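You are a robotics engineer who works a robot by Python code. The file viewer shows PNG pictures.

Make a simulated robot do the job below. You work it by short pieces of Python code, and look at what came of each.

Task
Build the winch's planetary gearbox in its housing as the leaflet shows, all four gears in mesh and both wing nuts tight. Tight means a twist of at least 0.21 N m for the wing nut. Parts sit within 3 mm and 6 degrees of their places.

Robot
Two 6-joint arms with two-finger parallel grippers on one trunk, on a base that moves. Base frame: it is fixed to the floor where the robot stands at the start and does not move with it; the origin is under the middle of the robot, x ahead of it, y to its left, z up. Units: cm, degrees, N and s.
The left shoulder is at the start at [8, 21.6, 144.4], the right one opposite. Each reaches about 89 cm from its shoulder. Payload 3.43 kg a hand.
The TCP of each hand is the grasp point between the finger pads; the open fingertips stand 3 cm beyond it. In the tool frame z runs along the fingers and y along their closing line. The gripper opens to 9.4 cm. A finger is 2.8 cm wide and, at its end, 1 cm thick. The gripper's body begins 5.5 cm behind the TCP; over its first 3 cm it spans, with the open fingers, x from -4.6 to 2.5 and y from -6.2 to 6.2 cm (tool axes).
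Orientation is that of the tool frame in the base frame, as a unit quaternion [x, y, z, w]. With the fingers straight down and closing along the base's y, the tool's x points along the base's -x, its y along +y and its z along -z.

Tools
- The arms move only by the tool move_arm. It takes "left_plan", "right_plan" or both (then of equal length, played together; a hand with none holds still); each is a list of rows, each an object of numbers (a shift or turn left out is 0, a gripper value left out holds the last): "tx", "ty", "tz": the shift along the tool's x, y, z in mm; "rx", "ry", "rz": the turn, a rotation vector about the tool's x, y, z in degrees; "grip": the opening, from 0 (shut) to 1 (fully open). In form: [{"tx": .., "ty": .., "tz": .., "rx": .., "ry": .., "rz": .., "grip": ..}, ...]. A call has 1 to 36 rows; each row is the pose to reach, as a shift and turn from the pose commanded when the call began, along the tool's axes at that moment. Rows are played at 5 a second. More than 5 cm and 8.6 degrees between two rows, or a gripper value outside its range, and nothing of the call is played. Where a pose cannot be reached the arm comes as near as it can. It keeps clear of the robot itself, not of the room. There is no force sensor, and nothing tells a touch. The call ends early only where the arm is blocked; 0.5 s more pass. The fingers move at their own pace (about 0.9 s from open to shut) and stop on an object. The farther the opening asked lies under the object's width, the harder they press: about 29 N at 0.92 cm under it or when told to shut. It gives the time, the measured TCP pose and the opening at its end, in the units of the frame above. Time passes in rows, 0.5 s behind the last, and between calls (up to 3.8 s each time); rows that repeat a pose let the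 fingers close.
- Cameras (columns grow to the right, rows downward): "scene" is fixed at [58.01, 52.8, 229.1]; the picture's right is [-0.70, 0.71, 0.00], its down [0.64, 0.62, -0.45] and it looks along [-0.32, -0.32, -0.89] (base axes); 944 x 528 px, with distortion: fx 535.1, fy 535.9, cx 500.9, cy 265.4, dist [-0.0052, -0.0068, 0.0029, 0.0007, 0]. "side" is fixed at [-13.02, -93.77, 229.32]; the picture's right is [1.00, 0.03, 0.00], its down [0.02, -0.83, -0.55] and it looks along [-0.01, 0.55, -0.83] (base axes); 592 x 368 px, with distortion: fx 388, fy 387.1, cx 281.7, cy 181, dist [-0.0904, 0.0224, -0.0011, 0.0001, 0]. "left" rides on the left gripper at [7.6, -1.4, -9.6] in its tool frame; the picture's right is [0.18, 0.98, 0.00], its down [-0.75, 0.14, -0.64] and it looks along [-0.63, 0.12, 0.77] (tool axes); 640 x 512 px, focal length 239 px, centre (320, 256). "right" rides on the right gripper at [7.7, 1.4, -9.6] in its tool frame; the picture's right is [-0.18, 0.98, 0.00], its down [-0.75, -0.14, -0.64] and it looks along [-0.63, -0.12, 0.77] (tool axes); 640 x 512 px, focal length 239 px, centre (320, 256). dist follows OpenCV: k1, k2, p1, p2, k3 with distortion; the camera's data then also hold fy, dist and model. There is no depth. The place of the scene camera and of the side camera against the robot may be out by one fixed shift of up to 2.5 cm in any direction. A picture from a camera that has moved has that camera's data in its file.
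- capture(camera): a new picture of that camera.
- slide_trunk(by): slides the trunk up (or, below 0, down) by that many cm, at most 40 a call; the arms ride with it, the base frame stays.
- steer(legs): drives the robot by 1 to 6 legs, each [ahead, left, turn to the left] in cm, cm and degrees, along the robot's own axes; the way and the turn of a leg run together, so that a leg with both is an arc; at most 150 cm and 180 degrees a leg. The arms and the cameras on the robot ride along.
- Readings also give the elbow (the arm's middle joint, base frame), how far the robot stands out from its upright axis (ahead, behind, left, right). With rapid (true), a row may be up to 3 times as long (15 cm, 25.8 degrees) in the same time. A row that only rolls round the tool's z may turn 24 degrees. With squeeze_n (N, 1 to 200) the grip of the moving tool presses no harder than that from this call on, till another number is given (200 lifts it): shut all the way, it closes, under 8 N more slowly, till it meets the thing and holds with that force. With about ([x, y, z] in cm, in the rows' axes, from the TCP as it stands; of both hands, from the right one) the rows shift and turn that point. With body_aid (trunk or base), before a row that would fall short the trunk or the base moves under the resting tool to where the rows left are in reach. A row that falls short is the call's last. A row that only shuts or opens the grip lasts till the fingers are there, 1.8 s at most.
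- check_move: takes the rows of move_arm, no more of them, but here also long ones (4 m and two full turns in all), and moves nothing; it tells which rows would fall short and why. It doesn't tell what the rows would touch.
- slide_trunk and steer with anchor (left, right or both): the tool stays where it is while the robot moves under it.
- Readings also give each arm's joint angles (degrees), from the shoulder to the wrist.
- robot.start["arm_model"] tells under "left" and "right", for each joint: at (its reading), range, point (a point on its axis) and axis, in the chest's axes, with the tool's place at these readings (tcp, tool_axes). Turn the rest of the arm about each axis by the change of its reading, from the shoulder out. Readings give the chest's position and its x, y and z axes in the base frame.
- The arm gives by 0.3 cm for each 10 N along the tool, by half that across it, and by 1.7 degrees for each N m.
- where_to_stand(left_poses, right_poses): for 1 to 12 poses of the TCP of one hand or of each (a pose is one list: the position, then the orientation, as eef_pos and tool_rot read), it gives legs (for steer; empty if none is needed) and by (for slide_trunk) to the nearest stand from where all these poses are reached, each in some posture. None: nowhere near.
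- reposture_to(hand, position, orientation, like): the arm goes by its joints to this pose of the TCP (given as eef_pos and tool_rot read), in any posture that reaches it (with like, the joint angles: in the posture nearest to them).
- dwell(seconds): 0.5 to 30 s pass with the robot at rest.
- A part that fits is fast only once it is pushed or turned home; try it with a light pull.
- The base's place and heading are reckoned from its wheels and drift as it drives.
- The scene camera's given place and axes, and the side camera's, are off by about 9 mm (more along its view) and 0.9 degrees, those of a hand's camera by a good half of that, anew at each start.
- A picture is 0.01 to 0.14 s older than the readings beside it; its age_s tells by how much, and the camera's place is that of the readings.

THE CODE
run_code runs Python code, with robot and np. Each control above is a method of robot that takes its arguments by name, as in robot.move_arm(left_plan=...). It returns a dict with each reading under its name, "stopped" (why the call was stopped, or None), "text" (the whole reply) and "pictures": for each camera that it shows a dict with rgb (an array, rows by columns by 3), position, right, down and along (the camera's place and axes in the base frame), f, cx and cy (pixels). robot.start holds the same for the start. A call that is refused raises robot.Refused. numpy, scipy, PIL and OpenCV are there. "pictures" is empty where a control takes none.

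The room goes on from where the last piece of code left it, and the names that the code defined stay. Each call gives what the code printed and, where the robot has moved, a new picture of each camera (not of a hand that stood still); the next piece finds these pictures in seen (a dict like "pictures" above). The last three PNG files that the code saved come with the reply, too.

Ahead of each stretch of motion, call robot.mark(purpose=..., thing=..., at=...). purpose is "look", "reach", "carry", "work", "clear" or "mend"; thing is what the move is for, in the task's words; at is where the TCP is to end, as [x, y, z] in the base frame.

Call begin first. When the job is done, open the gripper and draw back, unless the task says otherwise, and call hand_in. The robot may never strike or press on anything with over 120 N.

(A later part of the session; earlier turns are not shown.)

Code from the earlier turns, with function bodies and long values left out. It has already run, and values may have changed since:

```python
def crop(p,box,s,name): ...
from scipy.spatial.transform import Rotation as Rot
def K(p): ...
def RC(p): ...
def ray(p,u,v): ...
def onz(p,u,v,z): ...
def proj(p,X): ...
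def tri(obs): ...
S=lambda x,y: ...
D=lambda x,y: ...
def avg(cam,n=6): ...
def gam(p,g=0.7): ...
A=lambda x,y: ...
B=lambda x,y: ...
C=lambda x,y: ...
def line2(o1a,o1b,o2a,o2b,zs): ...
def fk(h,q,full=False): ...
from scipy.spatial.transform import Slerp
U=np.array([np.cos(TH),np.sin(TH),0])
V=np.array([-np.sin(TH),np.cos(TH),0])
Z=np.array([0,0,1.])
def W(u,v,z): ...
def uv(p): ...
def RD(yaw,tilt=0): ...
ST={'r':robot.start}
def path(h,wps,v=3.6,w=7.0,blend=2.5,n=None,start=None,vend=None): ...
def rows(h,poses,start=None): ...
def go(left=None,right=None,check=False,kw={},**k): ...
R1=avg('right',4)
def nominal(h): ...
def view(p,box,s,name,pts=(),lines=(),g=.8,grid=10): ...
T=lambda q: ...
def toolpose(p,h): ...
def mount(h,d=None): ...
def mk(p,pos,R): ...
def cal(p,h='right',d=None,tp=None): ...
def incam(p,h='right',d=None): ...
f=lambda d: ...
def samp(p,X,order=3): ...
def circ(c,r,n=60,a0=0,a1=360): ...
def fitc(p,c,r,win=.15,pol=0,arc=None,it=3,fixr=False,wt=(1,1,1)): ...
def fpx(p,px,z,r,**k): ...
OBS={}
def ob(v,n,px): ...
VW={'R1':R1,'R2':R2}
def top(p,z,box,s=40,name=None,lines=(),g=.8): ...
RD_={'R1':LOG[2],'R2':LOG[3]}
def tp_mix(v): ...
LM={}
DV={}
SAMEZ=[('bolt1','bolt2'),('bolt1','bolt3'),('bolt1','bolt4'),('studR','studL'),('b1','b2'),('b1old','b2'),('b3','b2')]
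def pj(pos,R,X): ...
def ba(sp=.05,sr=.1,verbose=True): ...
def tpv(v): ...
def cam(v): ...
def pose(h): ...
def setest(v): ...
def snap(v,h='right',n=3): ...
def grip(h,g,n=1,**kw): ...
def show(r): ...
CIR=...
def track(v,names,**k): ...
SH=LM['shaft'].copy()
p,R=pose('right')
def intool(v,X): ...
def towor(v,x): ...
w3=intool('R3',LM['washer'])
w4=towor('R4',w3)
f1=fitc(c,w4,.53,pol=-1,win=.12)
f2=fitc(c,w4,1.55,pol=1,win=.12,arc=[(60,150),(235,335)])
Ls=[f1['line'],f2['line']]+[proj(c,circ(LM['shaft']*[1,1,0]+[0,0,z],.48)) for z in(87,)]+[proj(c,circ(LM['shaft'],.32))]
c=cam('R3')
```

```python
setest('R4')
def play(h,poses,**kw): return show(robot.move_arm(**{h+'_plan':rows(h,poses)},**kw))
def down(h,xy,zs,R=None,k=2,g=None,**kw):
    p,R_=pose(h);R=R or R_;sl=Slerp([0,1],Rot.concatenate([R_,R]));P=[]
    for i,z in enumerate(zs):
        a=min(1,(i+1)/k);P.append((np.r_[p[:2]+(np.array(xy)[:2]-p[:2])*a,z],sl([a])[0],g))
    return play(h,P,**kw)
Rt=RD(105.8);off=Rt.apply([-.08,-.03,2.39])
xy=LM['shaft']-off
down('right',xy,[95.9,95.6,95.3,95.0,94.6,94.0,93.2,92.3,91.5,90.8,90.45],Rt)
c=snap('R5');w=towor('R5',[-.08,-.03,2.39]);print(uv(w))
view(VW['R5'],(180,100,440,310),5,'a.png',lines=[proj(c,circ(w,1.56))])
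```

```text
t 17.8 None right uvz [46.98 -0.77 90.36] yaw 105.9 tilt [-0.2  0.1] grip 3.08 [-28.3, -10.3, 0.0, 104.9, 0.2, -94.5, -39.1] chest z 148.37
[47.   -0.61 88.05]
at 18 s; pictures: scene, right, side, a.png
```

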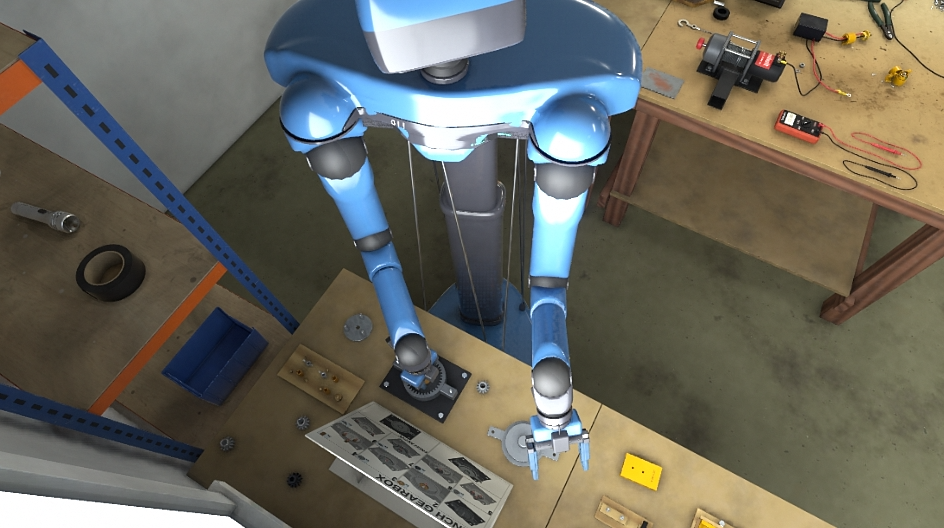

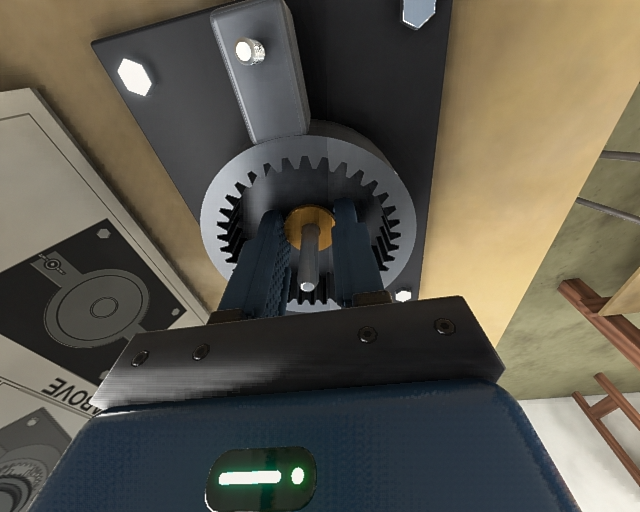

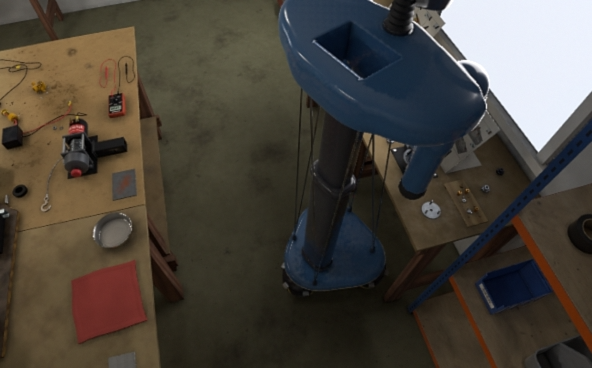

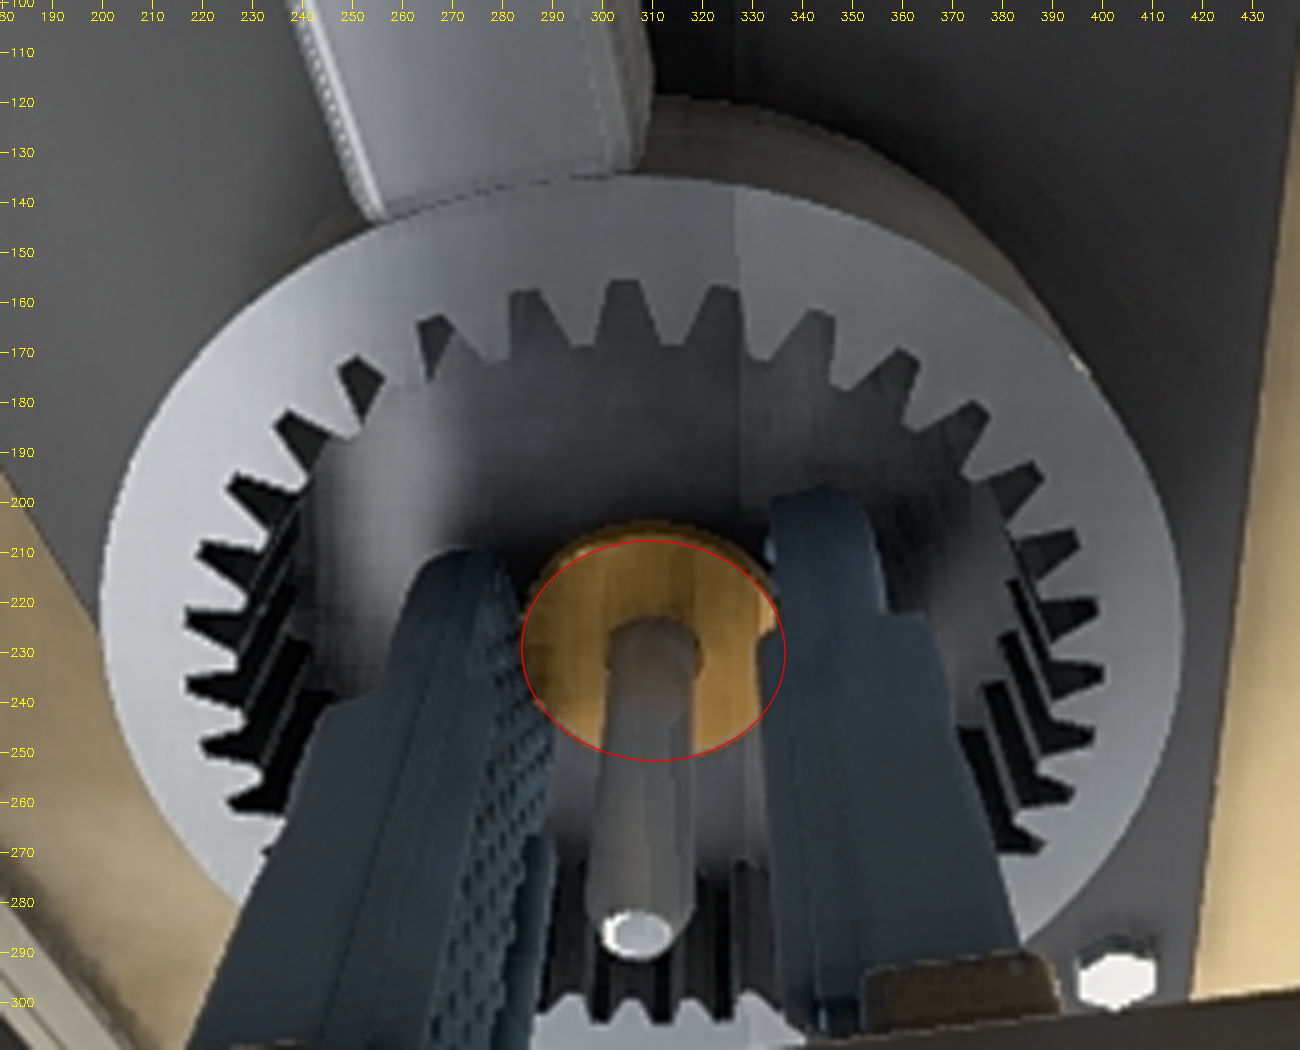

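```python
Ls=track('R5',['bolt2','studR','shaft','bolt3'],win=.2)+track('R5',['ring'],arc=[(165,275),(297,405)],win=.3)
ba(verbose=False);setest('R5');print(DV['R5'],uv(LM['shaft']),uv(LM['ring']))
c1,c2=cam('R1'),cam('R2')
for z in(86.2,86.35,86.5):
    f1=fpx(c1,(183,82),z,4.1,win=.35,pol=0);f2=fitc(c2,f1['c'],f1['r'],win=.3,pol=1,arc=[(20,110)],fixr=True)
    print(z,uv(f1['c']),f1['r'],f1['mad'],uv(f2['c']),f2['mad'],f2['n'])
f1=fpx(c1,(183,82),86.35,4.1,win=.35,pol=0);CC=f1['c']
for px in[(209.5,96),(153,119.5),(135.5,30.5)]:
    for z in(88.5,88.7): X=onz(c1,*px,z);d=X-CC;print(z,uv(X),np.hypot(*d[:2]).round(2),np.degrees(np.arctan2(d[1],d[0])).round(1))
top(c1,86.35,(37,50,-32,-18),60,'a.png',lines=[circ(CC,f1['r']),circ(CC,3),circ(CC,.55)])
```

```text
bolt2 d [ 0.1  -0.03] r 0.610 mad 0.018 n 90 
  studR d [ 0.14 -0.03] r 0.202 mad 0.002 n 90 
  shaft d [ 0.14 -0.06] r 0.306 mad 0.005 n 90 
  bolt3 d [ 0.14 -0.07] r 0.652 mad 0.024 n 90 
  ring d [ 0.13 -0.06] r 5.583 mad 0.005 n 70 
mount {'right': array([ 0.03,  0.53,  0.16, -0.18,  0.12, -0.07]), 'left': array([-0.,  0., -0.,  0., -0.,  0.])}
[-0.08 -0.    0.02  0.01 -0.04 -0.01] [46.93 -0.64 92.55] [46.93 -0.64 89.75]
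86.2 [ 43.43 -25.4   86.2 ] 4.007409922743936 0.012582462247640258 [ 43.29 -25.33  86.2 ] 0.003837830657120289 30
86.35 [ 43.43 -25.33  86.35] 3.9827182209609155 0.012471761437778728 [ 43.42 -25.34  86.35] 0.0035183102916325204 30
86.5 [ 43.42 -25.26  86.5 ] 3.9580267528217923 0.01236147288407663 [ 43.56 -25.35  86.5 ] 0.003290697051530067 30
88.5 [ 44.4  -22.71  88.5 ] 2.8 85.5
88.7 [ 44.39 -22.63  88.7 ] 2.87 86.3
88.5 [ 45.46 -27.87  88.5 ] 3.25 -35.4
88.7 [ 45.44 -27.75  88.7 ] 3.14 -34.3
88.5 [ 40.36 -26.16  88.5 ] 3.17 -149.1
88.7 [ 40.38 -26.05  88.7 ] 3.13 -150.9
at 18 s; pictures: a.png
```

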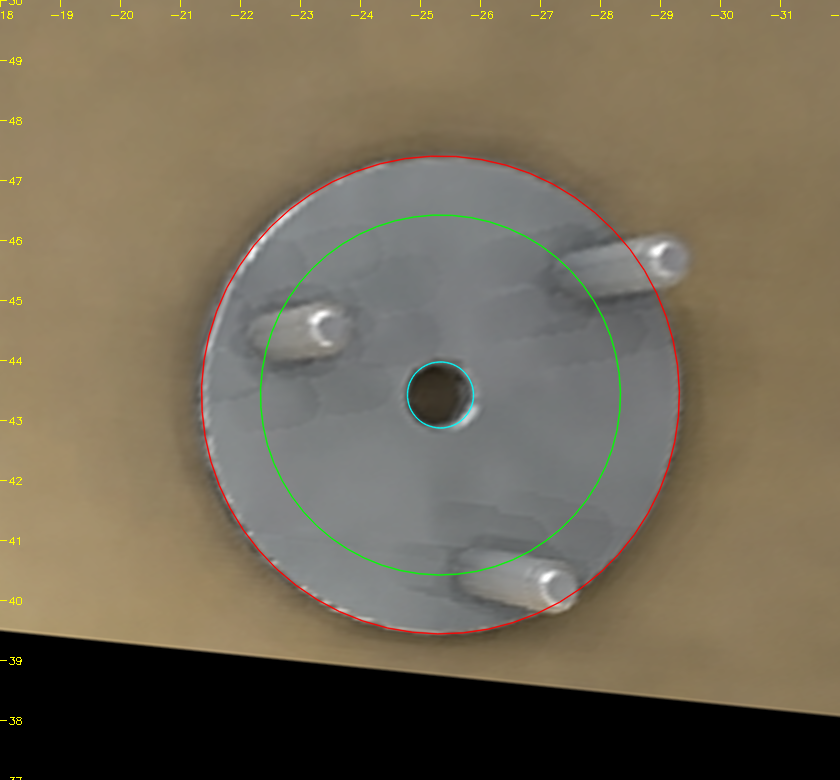

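```python
def dirv(a): return np.array([np.cos(np.radians(a)),np.sin(np.radians(a)),0])
def atz(p,z): return np.r_[np.array(p)[:2],z]
p,R=pose('right')
robot.mark(purpose='clear',thing='thrust washer',at=list(atz(p,96.5)))
grip('right',.43)
gp=CC+2.3*dirv(87)
robot.mark(purpose='reach',thing='planet carrier',at=list(atz(gp,89.85)))
go(right=[(atz(p,97.6),R,.43),(atz(gp,97.4)+3*V,RD(89),.3),(atz(gp,93.2),RD(87),.28)])
c=snap('R6')
view(VW['R6'],(180,60,460,320),5,'a.png',lines=[proj(c,circ(CC,3.98))]+[proj(c,circ(atz(CC+3*dirv(a),88.95),.26)) for a in(87,-33,-153)])
SC3=avg('scene',3);view(SC3,(380,340,470,420),9,'b.png')
```

```text
t 18.6 None right uvz [46.97 -0.76 90.36] yaw 105.8 tilt [-0.2  0.3] grip 4.06 [-28.3, -10.3, 0.0, 104.9, 0.2, -94.5, -39.1] chest z 148.37
t 21.6 None right uvz [ 44.04 -21.66  95.39] yaw 87.7 tilt [ 0.3 -0. ] grip 2.69 [16.0, -32.7, 0.0, 129.2, -0.3, -96.2, -65.4] chest z 148.37
at 22 s; pictures: scene, right, side, a.png, b.png
```

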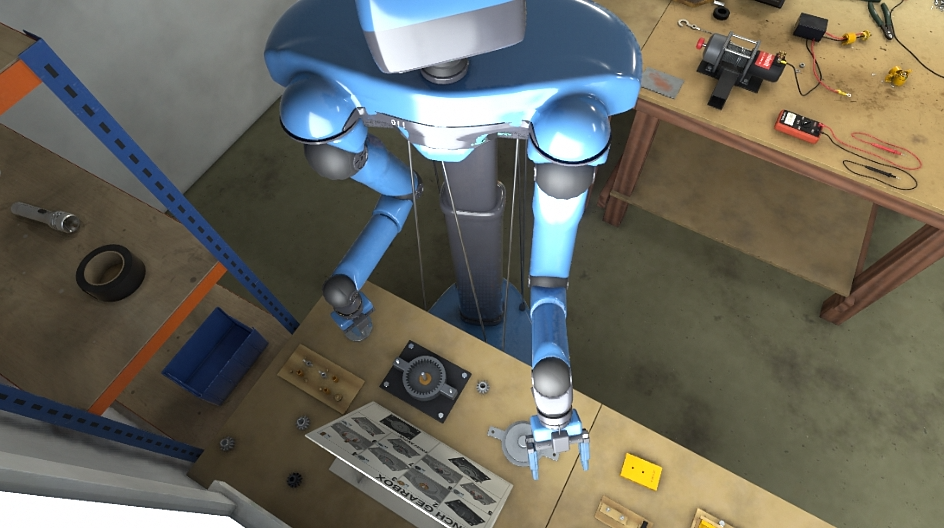

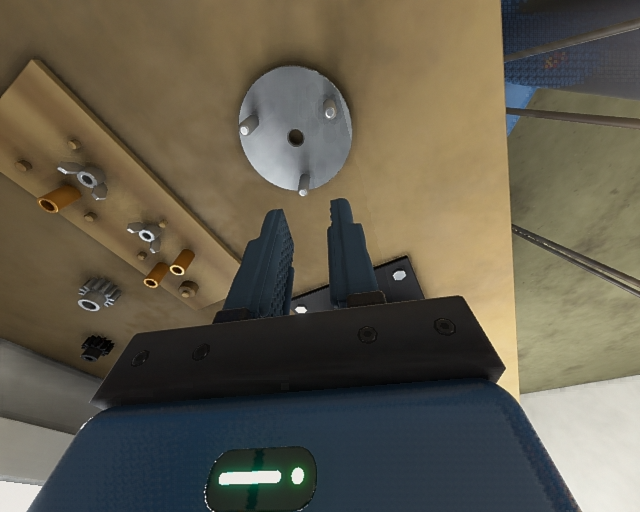

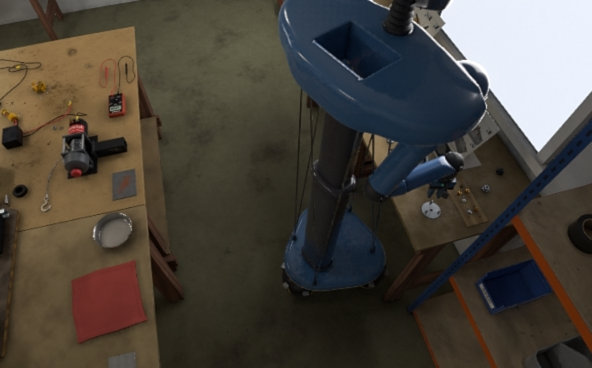

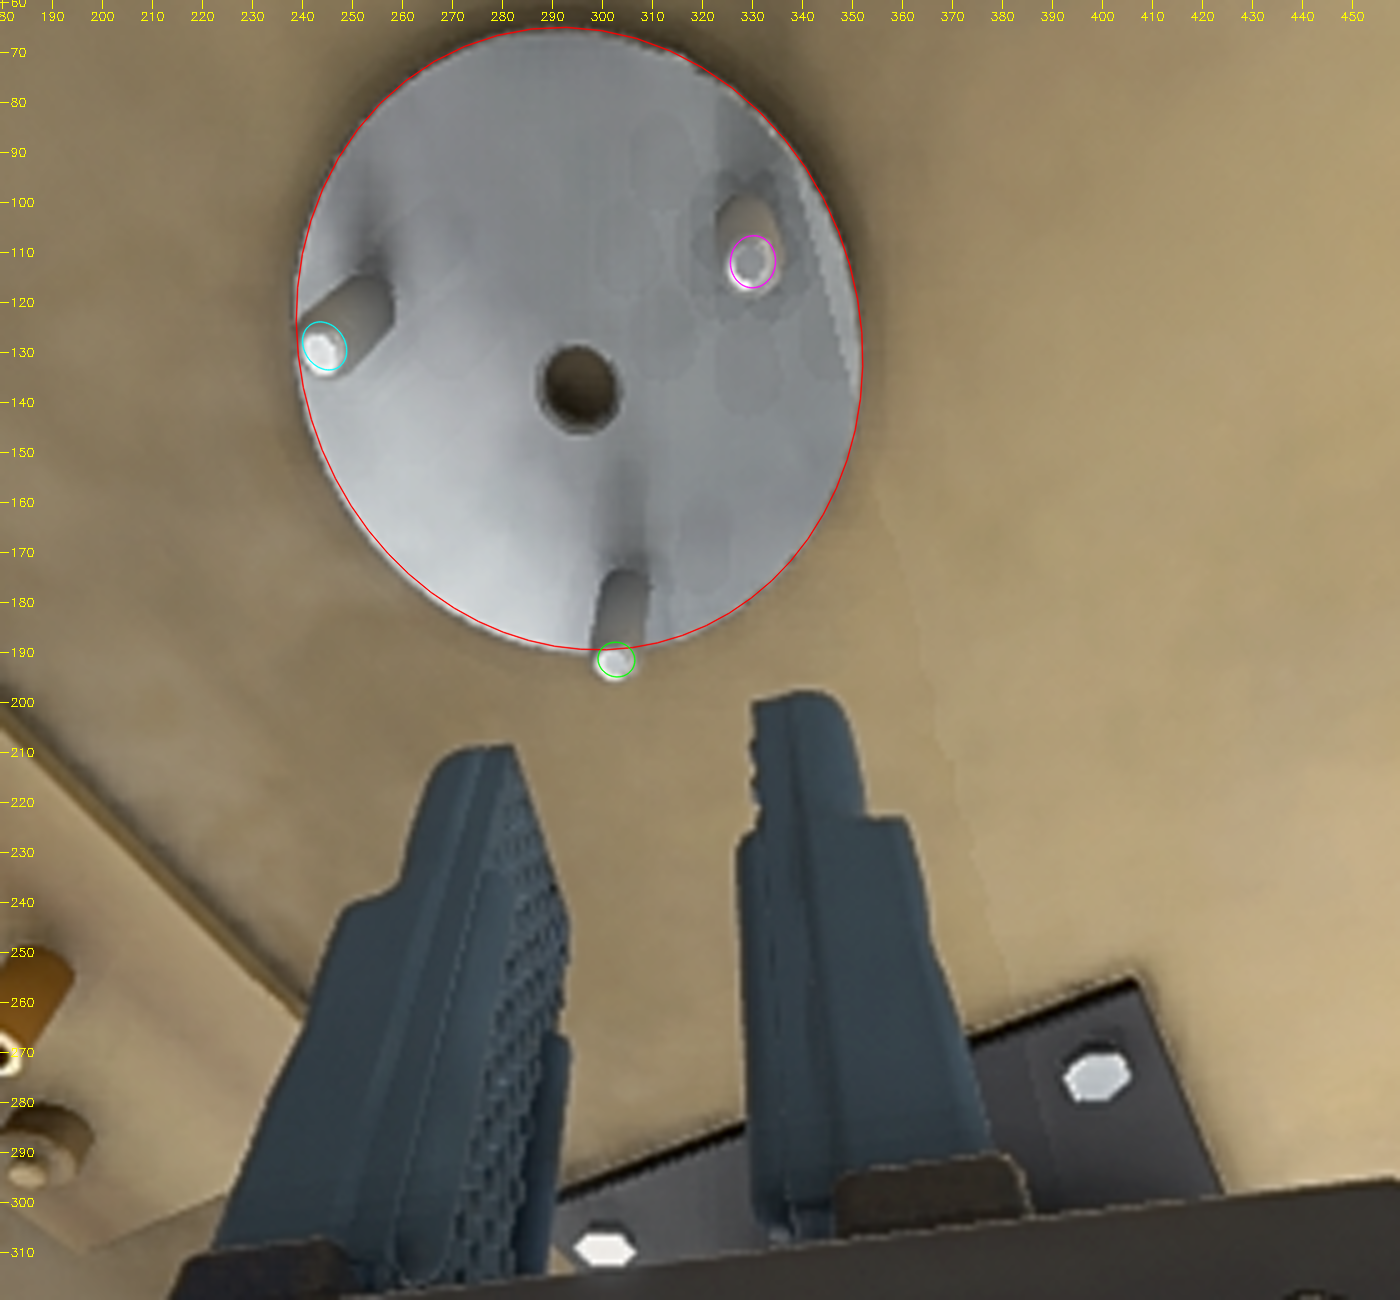

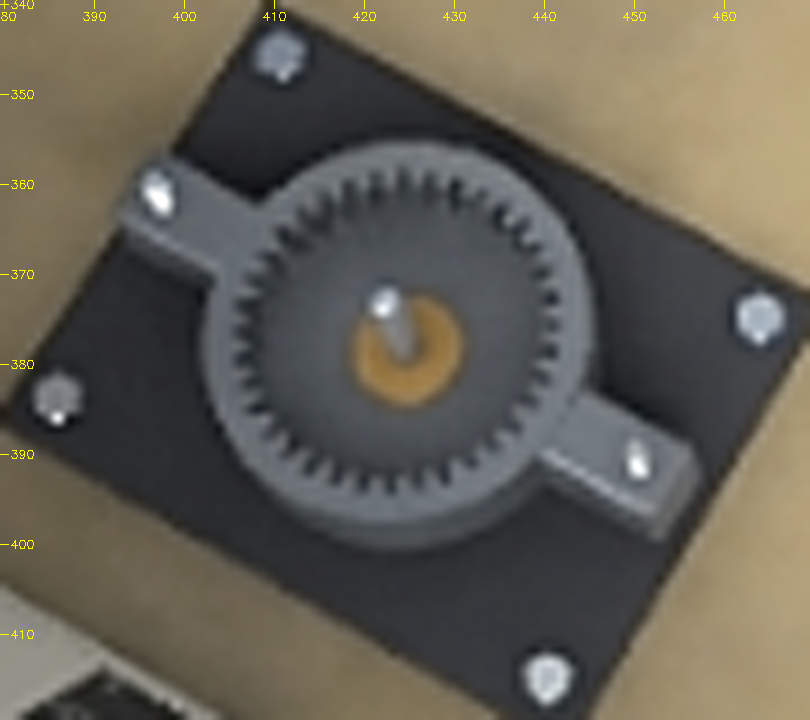

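```python
print(ST['r']['text'])
go(right=[(atz(gp,93.2),RD(87)),(atz(gp,89.85),RD(87))],check=True)
```

```text
t: 21.6
left_eef_pos: [39.57, 51.53, 111.8]
left_tool_rot: [-0.43, 0.839, 0.154, 0.296]
left_grip_width: 9.42
left_joint angles: [2.6, 2.4, 0.0, 123.1, -8.5, -87.4, 10.8]
left_elbow: [11.02, 22.62, 112.25]
right_eef_pos: [48.29, -8.77, 95.39]
right_tool_rot: [-0.693, 0.721, -0.002, 0.002]
right_grip_width: 2.69
right_joint angles: [16.0, -32.7, 0.0, 129.2, -0.3, -96.2, -65.4]
right_elbow: [18.71, -20.94, 115.83]
right hand out of reach, approached as far as the arm can: row 10 (row 10: the arm would meet the robot's body; short by 1.6 cm and 1.0 degrees)
right joints allow a turn about the tool's z of: [0.0, -100.0]
trunk travel left (down, up): [-81.5, 2.5]
robot x, y, heading: [14.01, -2.89, 38.3]
stands out: [58.0, 37.8, 35.0, 36.3]
chest position: [14.12, -2.71, 148.37]
chest axes: [[0.7837, 0.6211, -0.0001], [-0.6211, 0.7837, -0.0001], [0.0001, 0.0002, 1.0]]
4 right hand would fall short: row 1, 2, 3, 4 (row 1: the arm would meet the robot's body; short by 0.9 cm and 0.0 degrees; no clear posture reaches the last pose from here; it does with the base -7.1 cm ahead and 7.1 to the left; it does with the tool turned by [-1.0, -15.0, 0.0] degrees about the base axes; with body_aid the robot looks for a place from which the rows are in reach)
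at 22 s; pictures: scene, side
```

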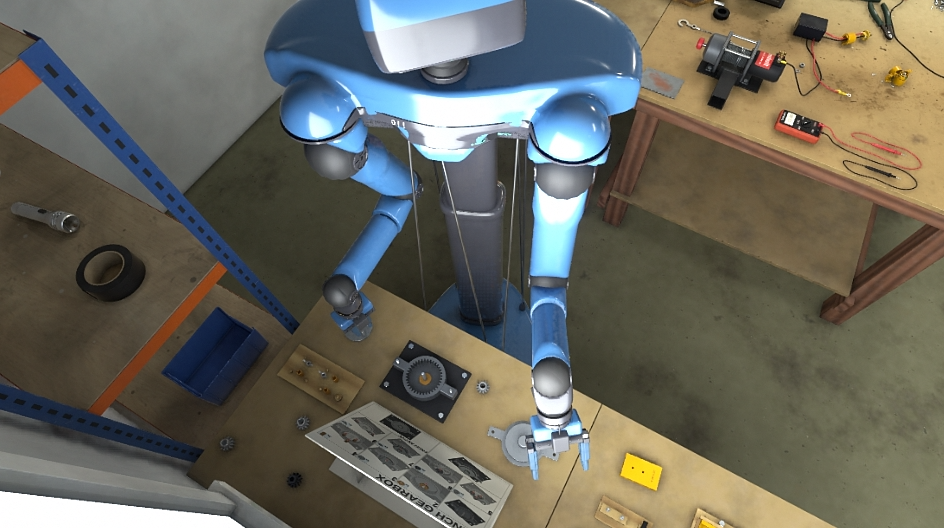

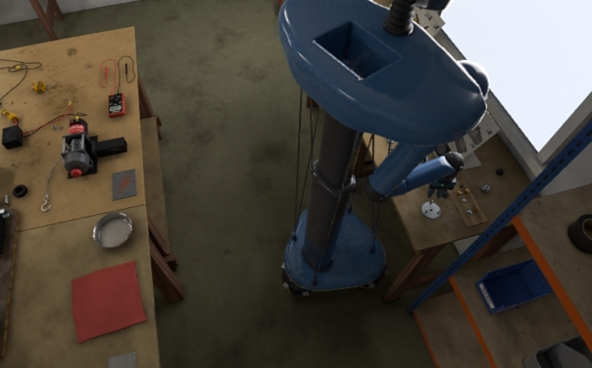

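```python
def chk(h,wps,**k):
    P=path(h,wps,**k);return len(P),robot.check_move(**{h+'_plan':rows(h,P)})['text']
pinA=CC+3*dirv(87)
for lean in(4,6,8,10):
    R=RD(87,-lean);ft=atz(pinA-.6*dirv(87),86.95);tcp=ft-R.apply([0,0,3])
    print(lean,uv(tcp),chk('right',[(tcp+[0,0,3.3],R),(tcp,R),(tcp+[0,0,.1],R),(tcp+[0,0,7.5],R)],blend=.1)[1][:150])
    off=R.inv().apply(CC-tcp)
    for yaw in(87,106,130):
        R2_=RD(yaw,-lean);t2=atz(LM['shaft'],93.9)-R2_.apply(off)
        print('   ',yaw,uv(t2),robot.check_move(right_plan=rows('right',[(t2,R2_,None)]))['text'][:110])
```

```text
4 [ 44.27 -22.86  89.94] every row is in reach
    87 [47.78  1.83 97.49] every row is in reach
    106 [46.93  1.97 97.49] every row is in reach
    130 [45.86  1.74 97.49] every row is in reach
6 [ 44.3  -22.77  89.93] every row is in reach
    87 [47.81  1.93 97.48] every row is in reach
    106 [46.93  2.07 97.48] every row is in reach
    130 [45.82  1.84 97.48] every row is in reach
8 [ 44.34 -22.67  89.92] every row is in reach
    87 [47.84  2.03 97.47] every row is in reach
    106 [46.93  2.18 97.47] every row is in reach
    130 [45.78  1.93 97.47] every row is in reach
10 [ 44.37 -22.57  89.9 ] every row is in reach
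    87 [47.88  2.12 97.45] every row is in reach
    106 [46.92  2.28 97.45] every row is in reach
    130 [45.74  2.03 97.45] every row is in reach
at 22 s; pictures: scene, side
```

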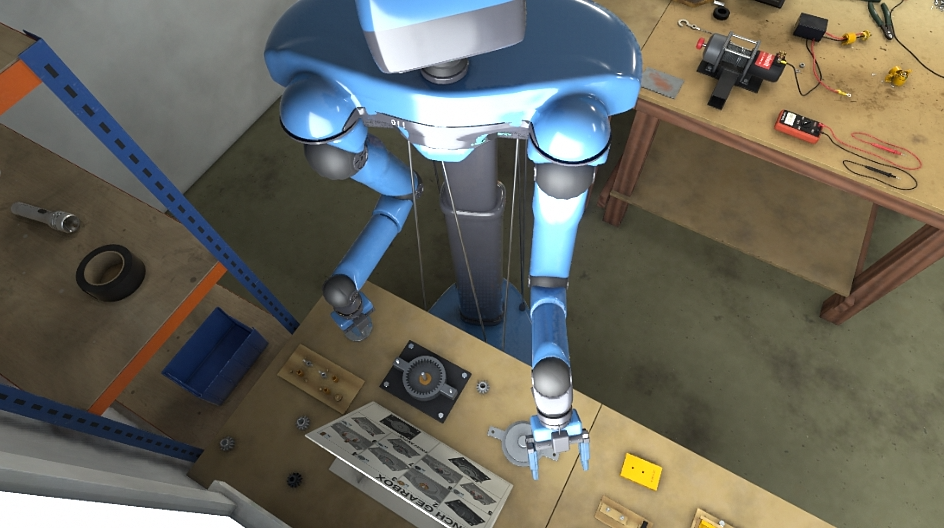

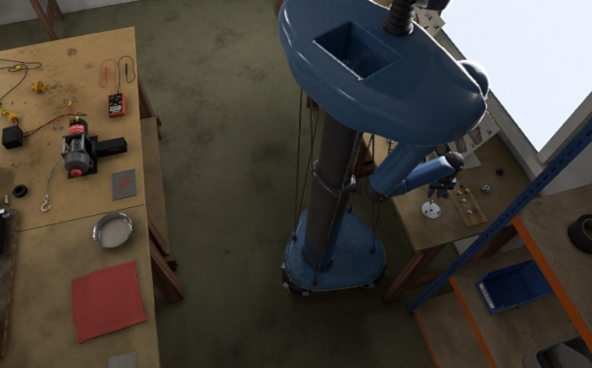

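```python
c=cam('R6')
CIR['car']=(3.98,0);LM['car']=CC.copy();ob('R1','car',f1['px']);ob('R2','car',fitc(cam('R2'),CC,3.98,win=.3,pol=1,arc=[(20,110)],fixr=True)['px'])
CIR['b3']=(.43,-1);LM['b3']=onz(c,47,204.5,88.71);CIR['nutB']=(.33,-1);LM['nutB']=onz(c,88,179.5,87.46);SAMEZ.append(('nutA','nutB'))
OBS.pop('pinA');LM.pop('pinA')
Ls=track('R6',['bolt1','bolt2','b1','b2','b3','nutA','nutB','g2'],win=.2)+track('R6',['car'],win=.3)
ba(verbose=False);setest('R6');print(DV['R6'],{n:uv(LM[n]) for n in('car','b1','b2','b3','nutA','nutB')})
c=cam('R6');CC=LM['car'].copy()
for px in[(302.5,192),(243.7,129.5),(329.7,112.3)]:
    X=onz(c,*px,88.95);d=X-CC;print(uv(X),np.hypot(*d[:2]).round(2),np.degrees(np.arctan2(d[1],d[0])).round(1))
view(VW['R6'],(0,50,260,380),4,'a.png',lines=Ls)
pinA=CC+3*dirv(87);Rg=RD(87,-6);tcp=atz(pinA-.65*dirv(87),86.95)-Rg.apply([0,0,3])
robot.mark(purpose='reach',thing='planet carrier',at=list(tcp))
go(right=[(tcp+[0,0,2.6],Rg)],v=2,w=4)
```

```text
bolt1 d [0.03 0.1 ] r 0.665 mad 0.019 n 90 
  bolt2 d [0.11 0.11] r 0.651 mad 0.031 n 90 REJ
  b1 d [0.27 0.06] r 0.428 mad 0.010 n 90 
  b2 d [0.26 0.06] r 0.430 mad 0.010 n 90 
  b3 d [0.06 0.03] r 0.432 mad 0.015 n 90 
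  nutA d [0.16 0.02] r 0.352 mad 0.008 n 90 
  nutB d [ 0.07 -0.05] r 0.342 mad 0.011 n 90 
  g2 d [0.28 0.06] r 0.996 mad 0.019 n 89 
  car d [0.05 0.02] r 3.988 mad 0.012 n 89 
mount {'right': array([ 0.02,  0.51,  0.16, -0.22,  0.17, -0.09]), 'left': array([ 0.,  0., -0.,  0., -0.,  0.])}
[-0.02 -0.01 -0.07 -0.02  0.03 -0.  ] {'car': array([ 43.44, -25.33,  86.38]), 'b1': array([ 58.47, -21.47,  88.82]), 'b2': array([ 62.09, -21.52,  88.82]), 'b3': array([ 61.62, -30.61,  88.82]), 'nutA': array([ 59.02, -25.05,  87.52]), 'nutB': array([ 58.4 , -30.5 ,  87.52])}
[ 44.39 -22.5   88.95] 2.99 87.2
[ 45.42 -27.59  88.95] 3.0 -32.8
[ 40.49 -25.91  88.95] 3.01 -152.9
t 22.8 None right uvz [ 44.23 -22.71  92.46] yaw 87.2 tilt [-0.3 -6.1] grip 2.69 [13.3, -30.6, 0.0, 122.9, -5.5, -95.1, -62.4] chest z 148.37
at 23 s; pictures: scene, right, side, a.png
```

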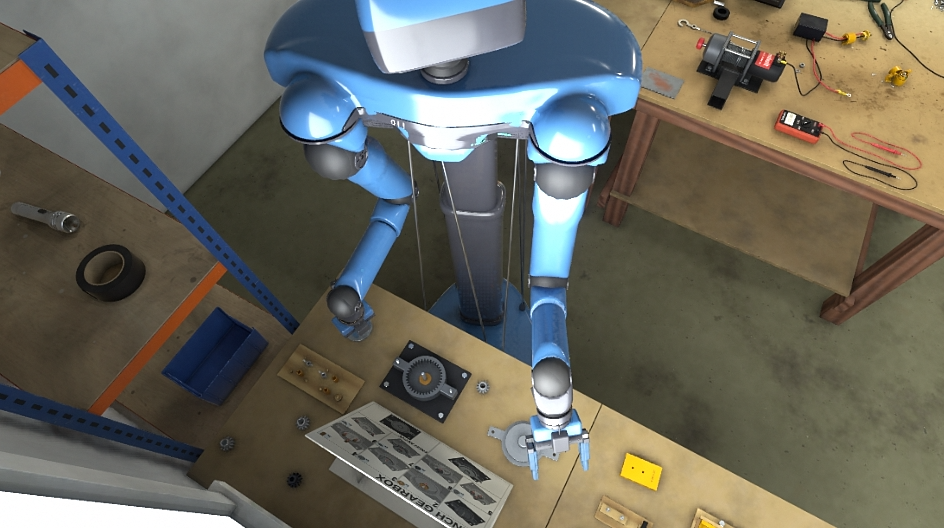

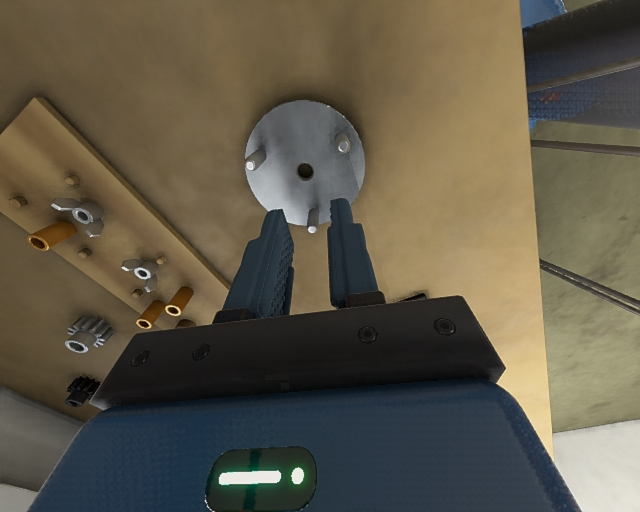

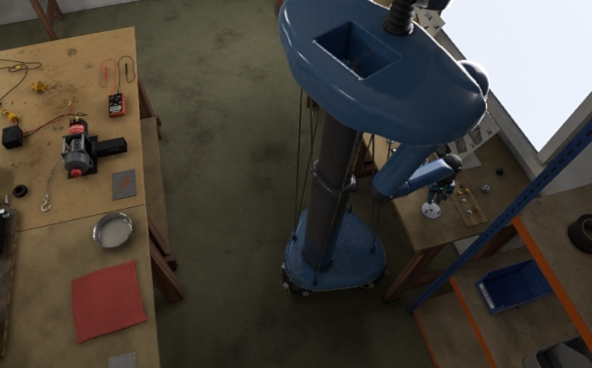

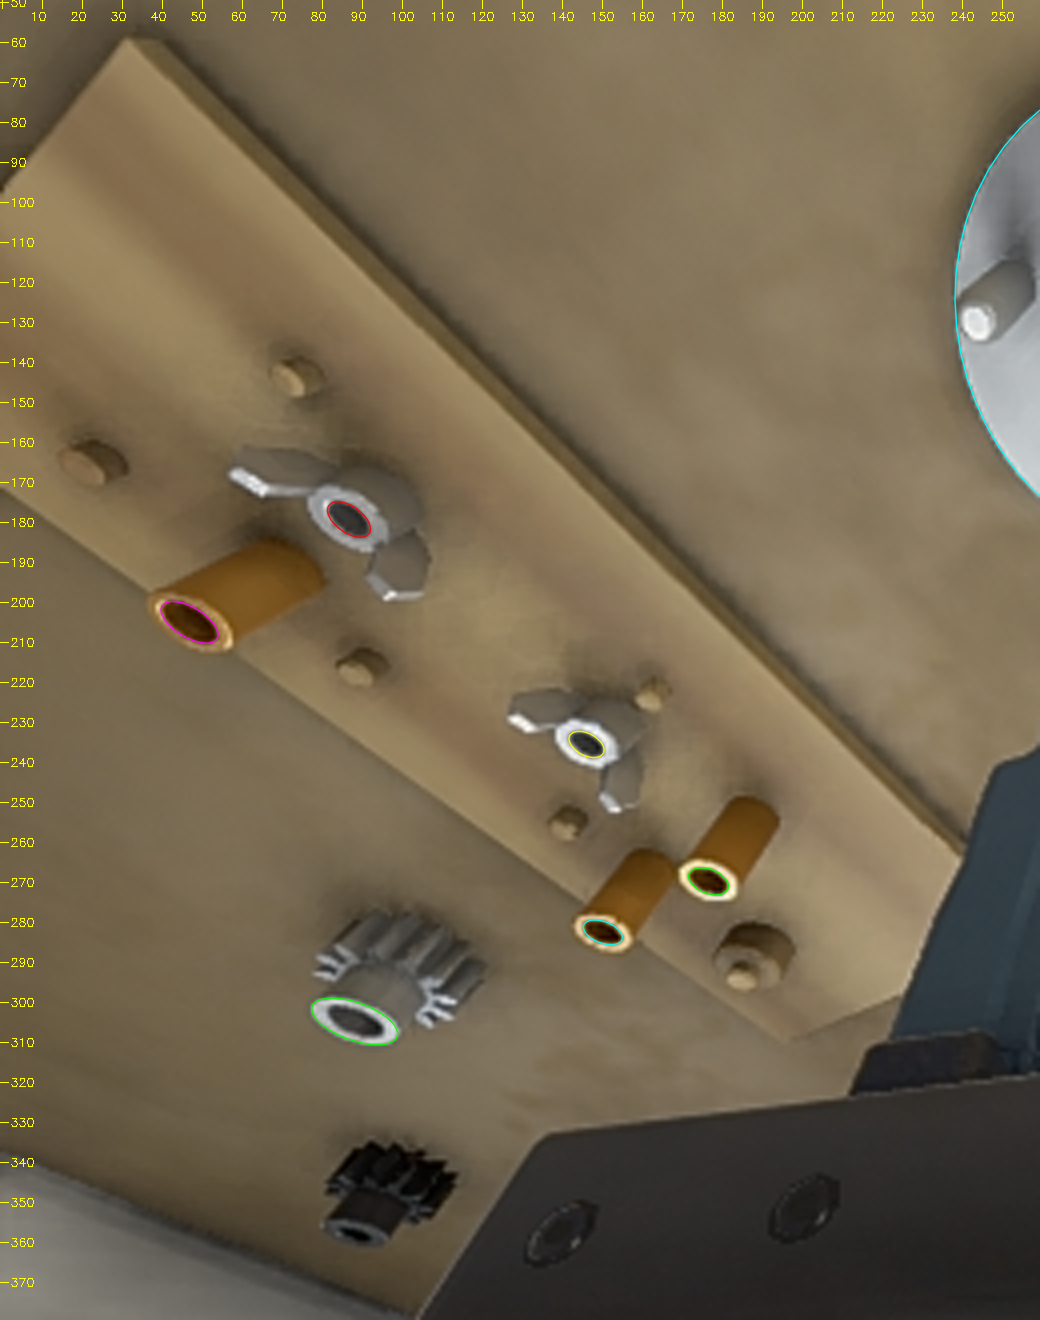

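```python
snap('R7');track('R7',['b1','b2','b3','nutA','nutB','g2'],win=.2);track('R7',['car'],win=.3,arc=[(150,380)])
ba(verbose=False);setest('R7');CC=LM['car'].copy();print(DV['R7'],uv(CC))
pinA=CC+3*dirv(87.2);Rg=RD(87.2,-6);tcp=atz(pinA-.65*dirv(87.2),86.95)-Rg.apply([0,0,3])
go(right=[(tcp,Rg,.2)],v=1.5)
grip('right',0,squeeze_n=200)
c=snap('R8')
view(VW['R8'],(200,80,440,300),5,'a.png',lines=[proj(c,circ(CC,3.98)),proj(c,circ(CC,.55))])
```

```text
b1 d [-0.   -0.07] r 0.423 mad 0.011 n 90 
  b2 d [ 0.   -0.05] r 0.432 mad 0.010 n 90 
  b3 d [-0.01 -0.06] r 0.422 mad 0.015 n 87 
  nutA d [-0.02 -0.08] r 0.349 mad 0.010 n 90 
  nutB d [-0.   -0.07] r 0.333 mad 0.012 n 90 
  g2 d [-0.04 -0.06] r 0.989 mad 0.024 n 89 
  car d [-0.01 -0.08] r 3.964 mad 0.017 n 77 
mount {'right': array([ 0.02,  0.51,  0.15, -0.22,  0.17, -0.11]), 'left': array([-0.,  0.,  0., -0., -0.,  0.])}
[-0.01  0.05  0.    0.01 -0.   -0.03] [ 43.43 -25.35  86.38]
t 23.8 None right uvz [ 44.38 -22.81  89.84] yaw 87.1 tilt [-0.8 -5.8] grip 1.88 [14.2, -29.8, 0.0, 117.8, -5.0, -91.0, -62.9] chest z 148.37
t 25.0 None right uvz [ 44.38 -22.8   89.85] yaw 87.1 tilt [-0.8 -5.8] grip 0.73 [14.2, -29.8, 0.0, 117.8, -5.0, -91.0, -62.9] chest z 148.36
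at 25 s; pictures: scene, right, side, a.png
```

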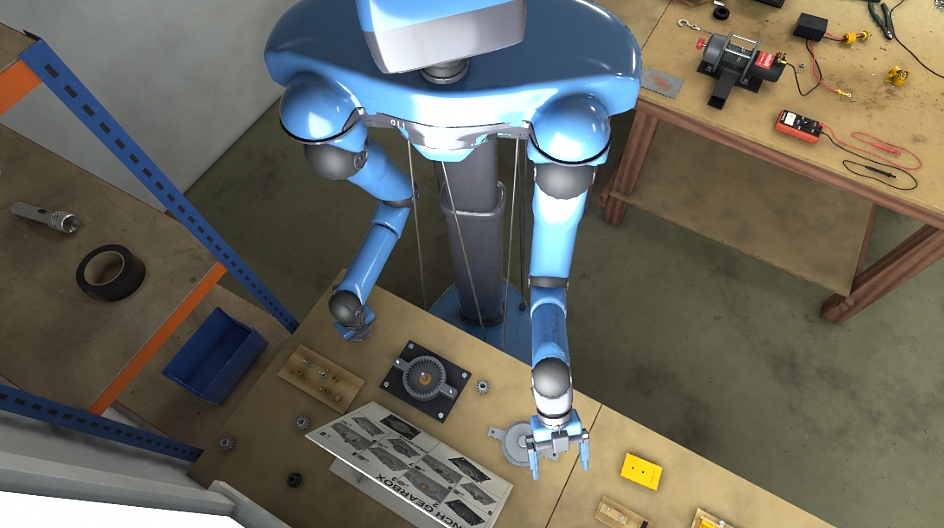

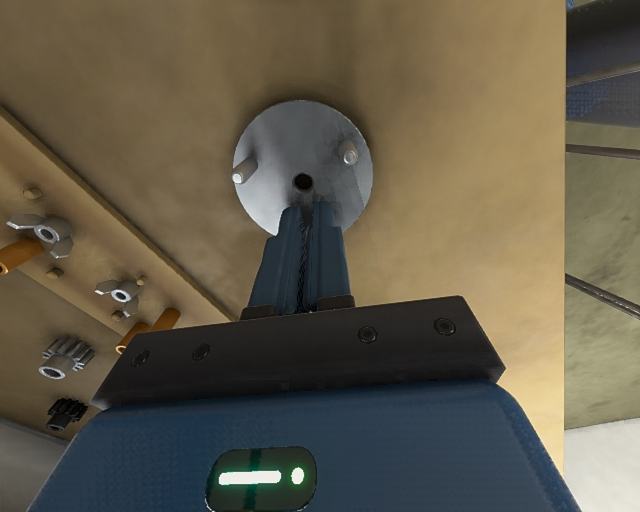

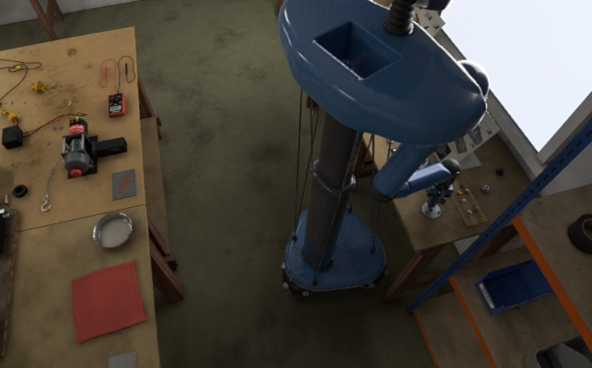

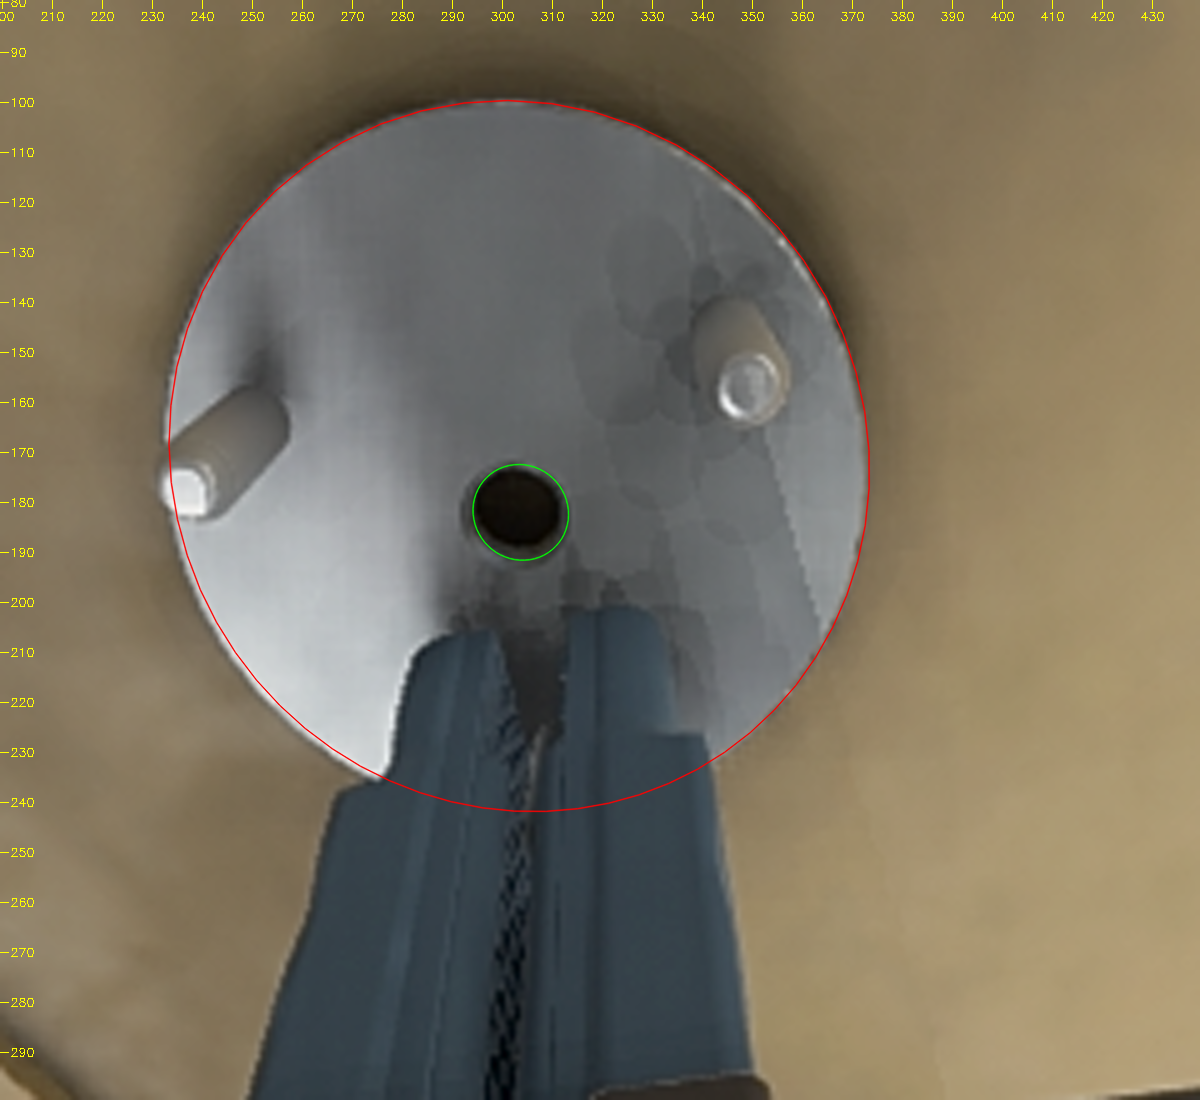

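```python
track('R8',['b1','b2','nutA','nutB','g2'],win=.2)
ba(verbose=False);setest('R8');c=cam('R8');print(DV['R8'])
f8=fitc(c,CC,3.98,win=.3,pol=0,arc=[(130,400)]);h8=fitc(c,CC,.55,win=.15,pol=-1);print(uv(f8['c']),f8['r'],uv(h8['c']),h8['r'])
t8,R8=tpv('R8');carT=intool('R8',f8['c']);upT=R8.inv().apply(Z);print(carT,upT)
Rp=Rot.from_euler('z',19,degrees=True)*R8;SH=LM['shaft'].copy()
hov=atz(SH,93.8)-Rp.apply(carT)
robot.mark(purpose='carry',thing='planet carrier',at=list(atz(SH,88.1)-Rp.apply(carT)))
wp=[(t8+[0,0,5]+1.0*U,R8),(atz(t8,98)+3*U+6*V,R8),(hov+[0,0,.5]-3*V,Rp),(hov,Rp)]
print(chk('right',wp,v=3))
go(right=wp,v=3)
c=snap('R9');w=towor('R9',carT)
view(VW['R9'],(200,60,440,300),5,'a.png',lines=[proj(c,circ(w,3.98)),proj(c,circ(w,.55)),proj(c,circ(LM['ring'],5.59))])
```

```text
b1 d [-0.03 -0.11] r 0.443 mad 0.028 n 58 
  b2 d [ 0.06 -0.02] r 0.429 mad 0.018 n 47 
  nutA d [ 0.04 -0.02] r 0.353 mad 0.014 n 90 
  nutB d [ 0.02 -0.04] r 0.326 mad 0.014 n 88 
  g2 d [ 0.06 -0.02] r 0.990 mad 0.024 n 88 
mount {'right': array([ 0.02,  0.51,  0.15, -0.23,  0.18, -0.14]), 'left': array([ 0., -0., -0.,  0., -0., -0.])}
[-0.03  0.02  0.01 -0.03  0.02  0.  ]
[ 43.46 -25.34  86.38] 3.993315217961399 [ 43.47 -25.34  86.38] 0.5186962347178622
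[2.34 0.01 3.85] [ 0.1   0.01 -0.99]
(13, 'every row is in reach')
t 28.2 None right uvz [46.74  2.03 97.23] yaw 106.3 tilt [ 1.3 -5.9] grip 0.73 [-33.7, -3.1, 0.0, 110.0, -3.4, -112.0, -35.4] chest z 148.37
at 28 s; pictures: scene, right, side, a.png
```

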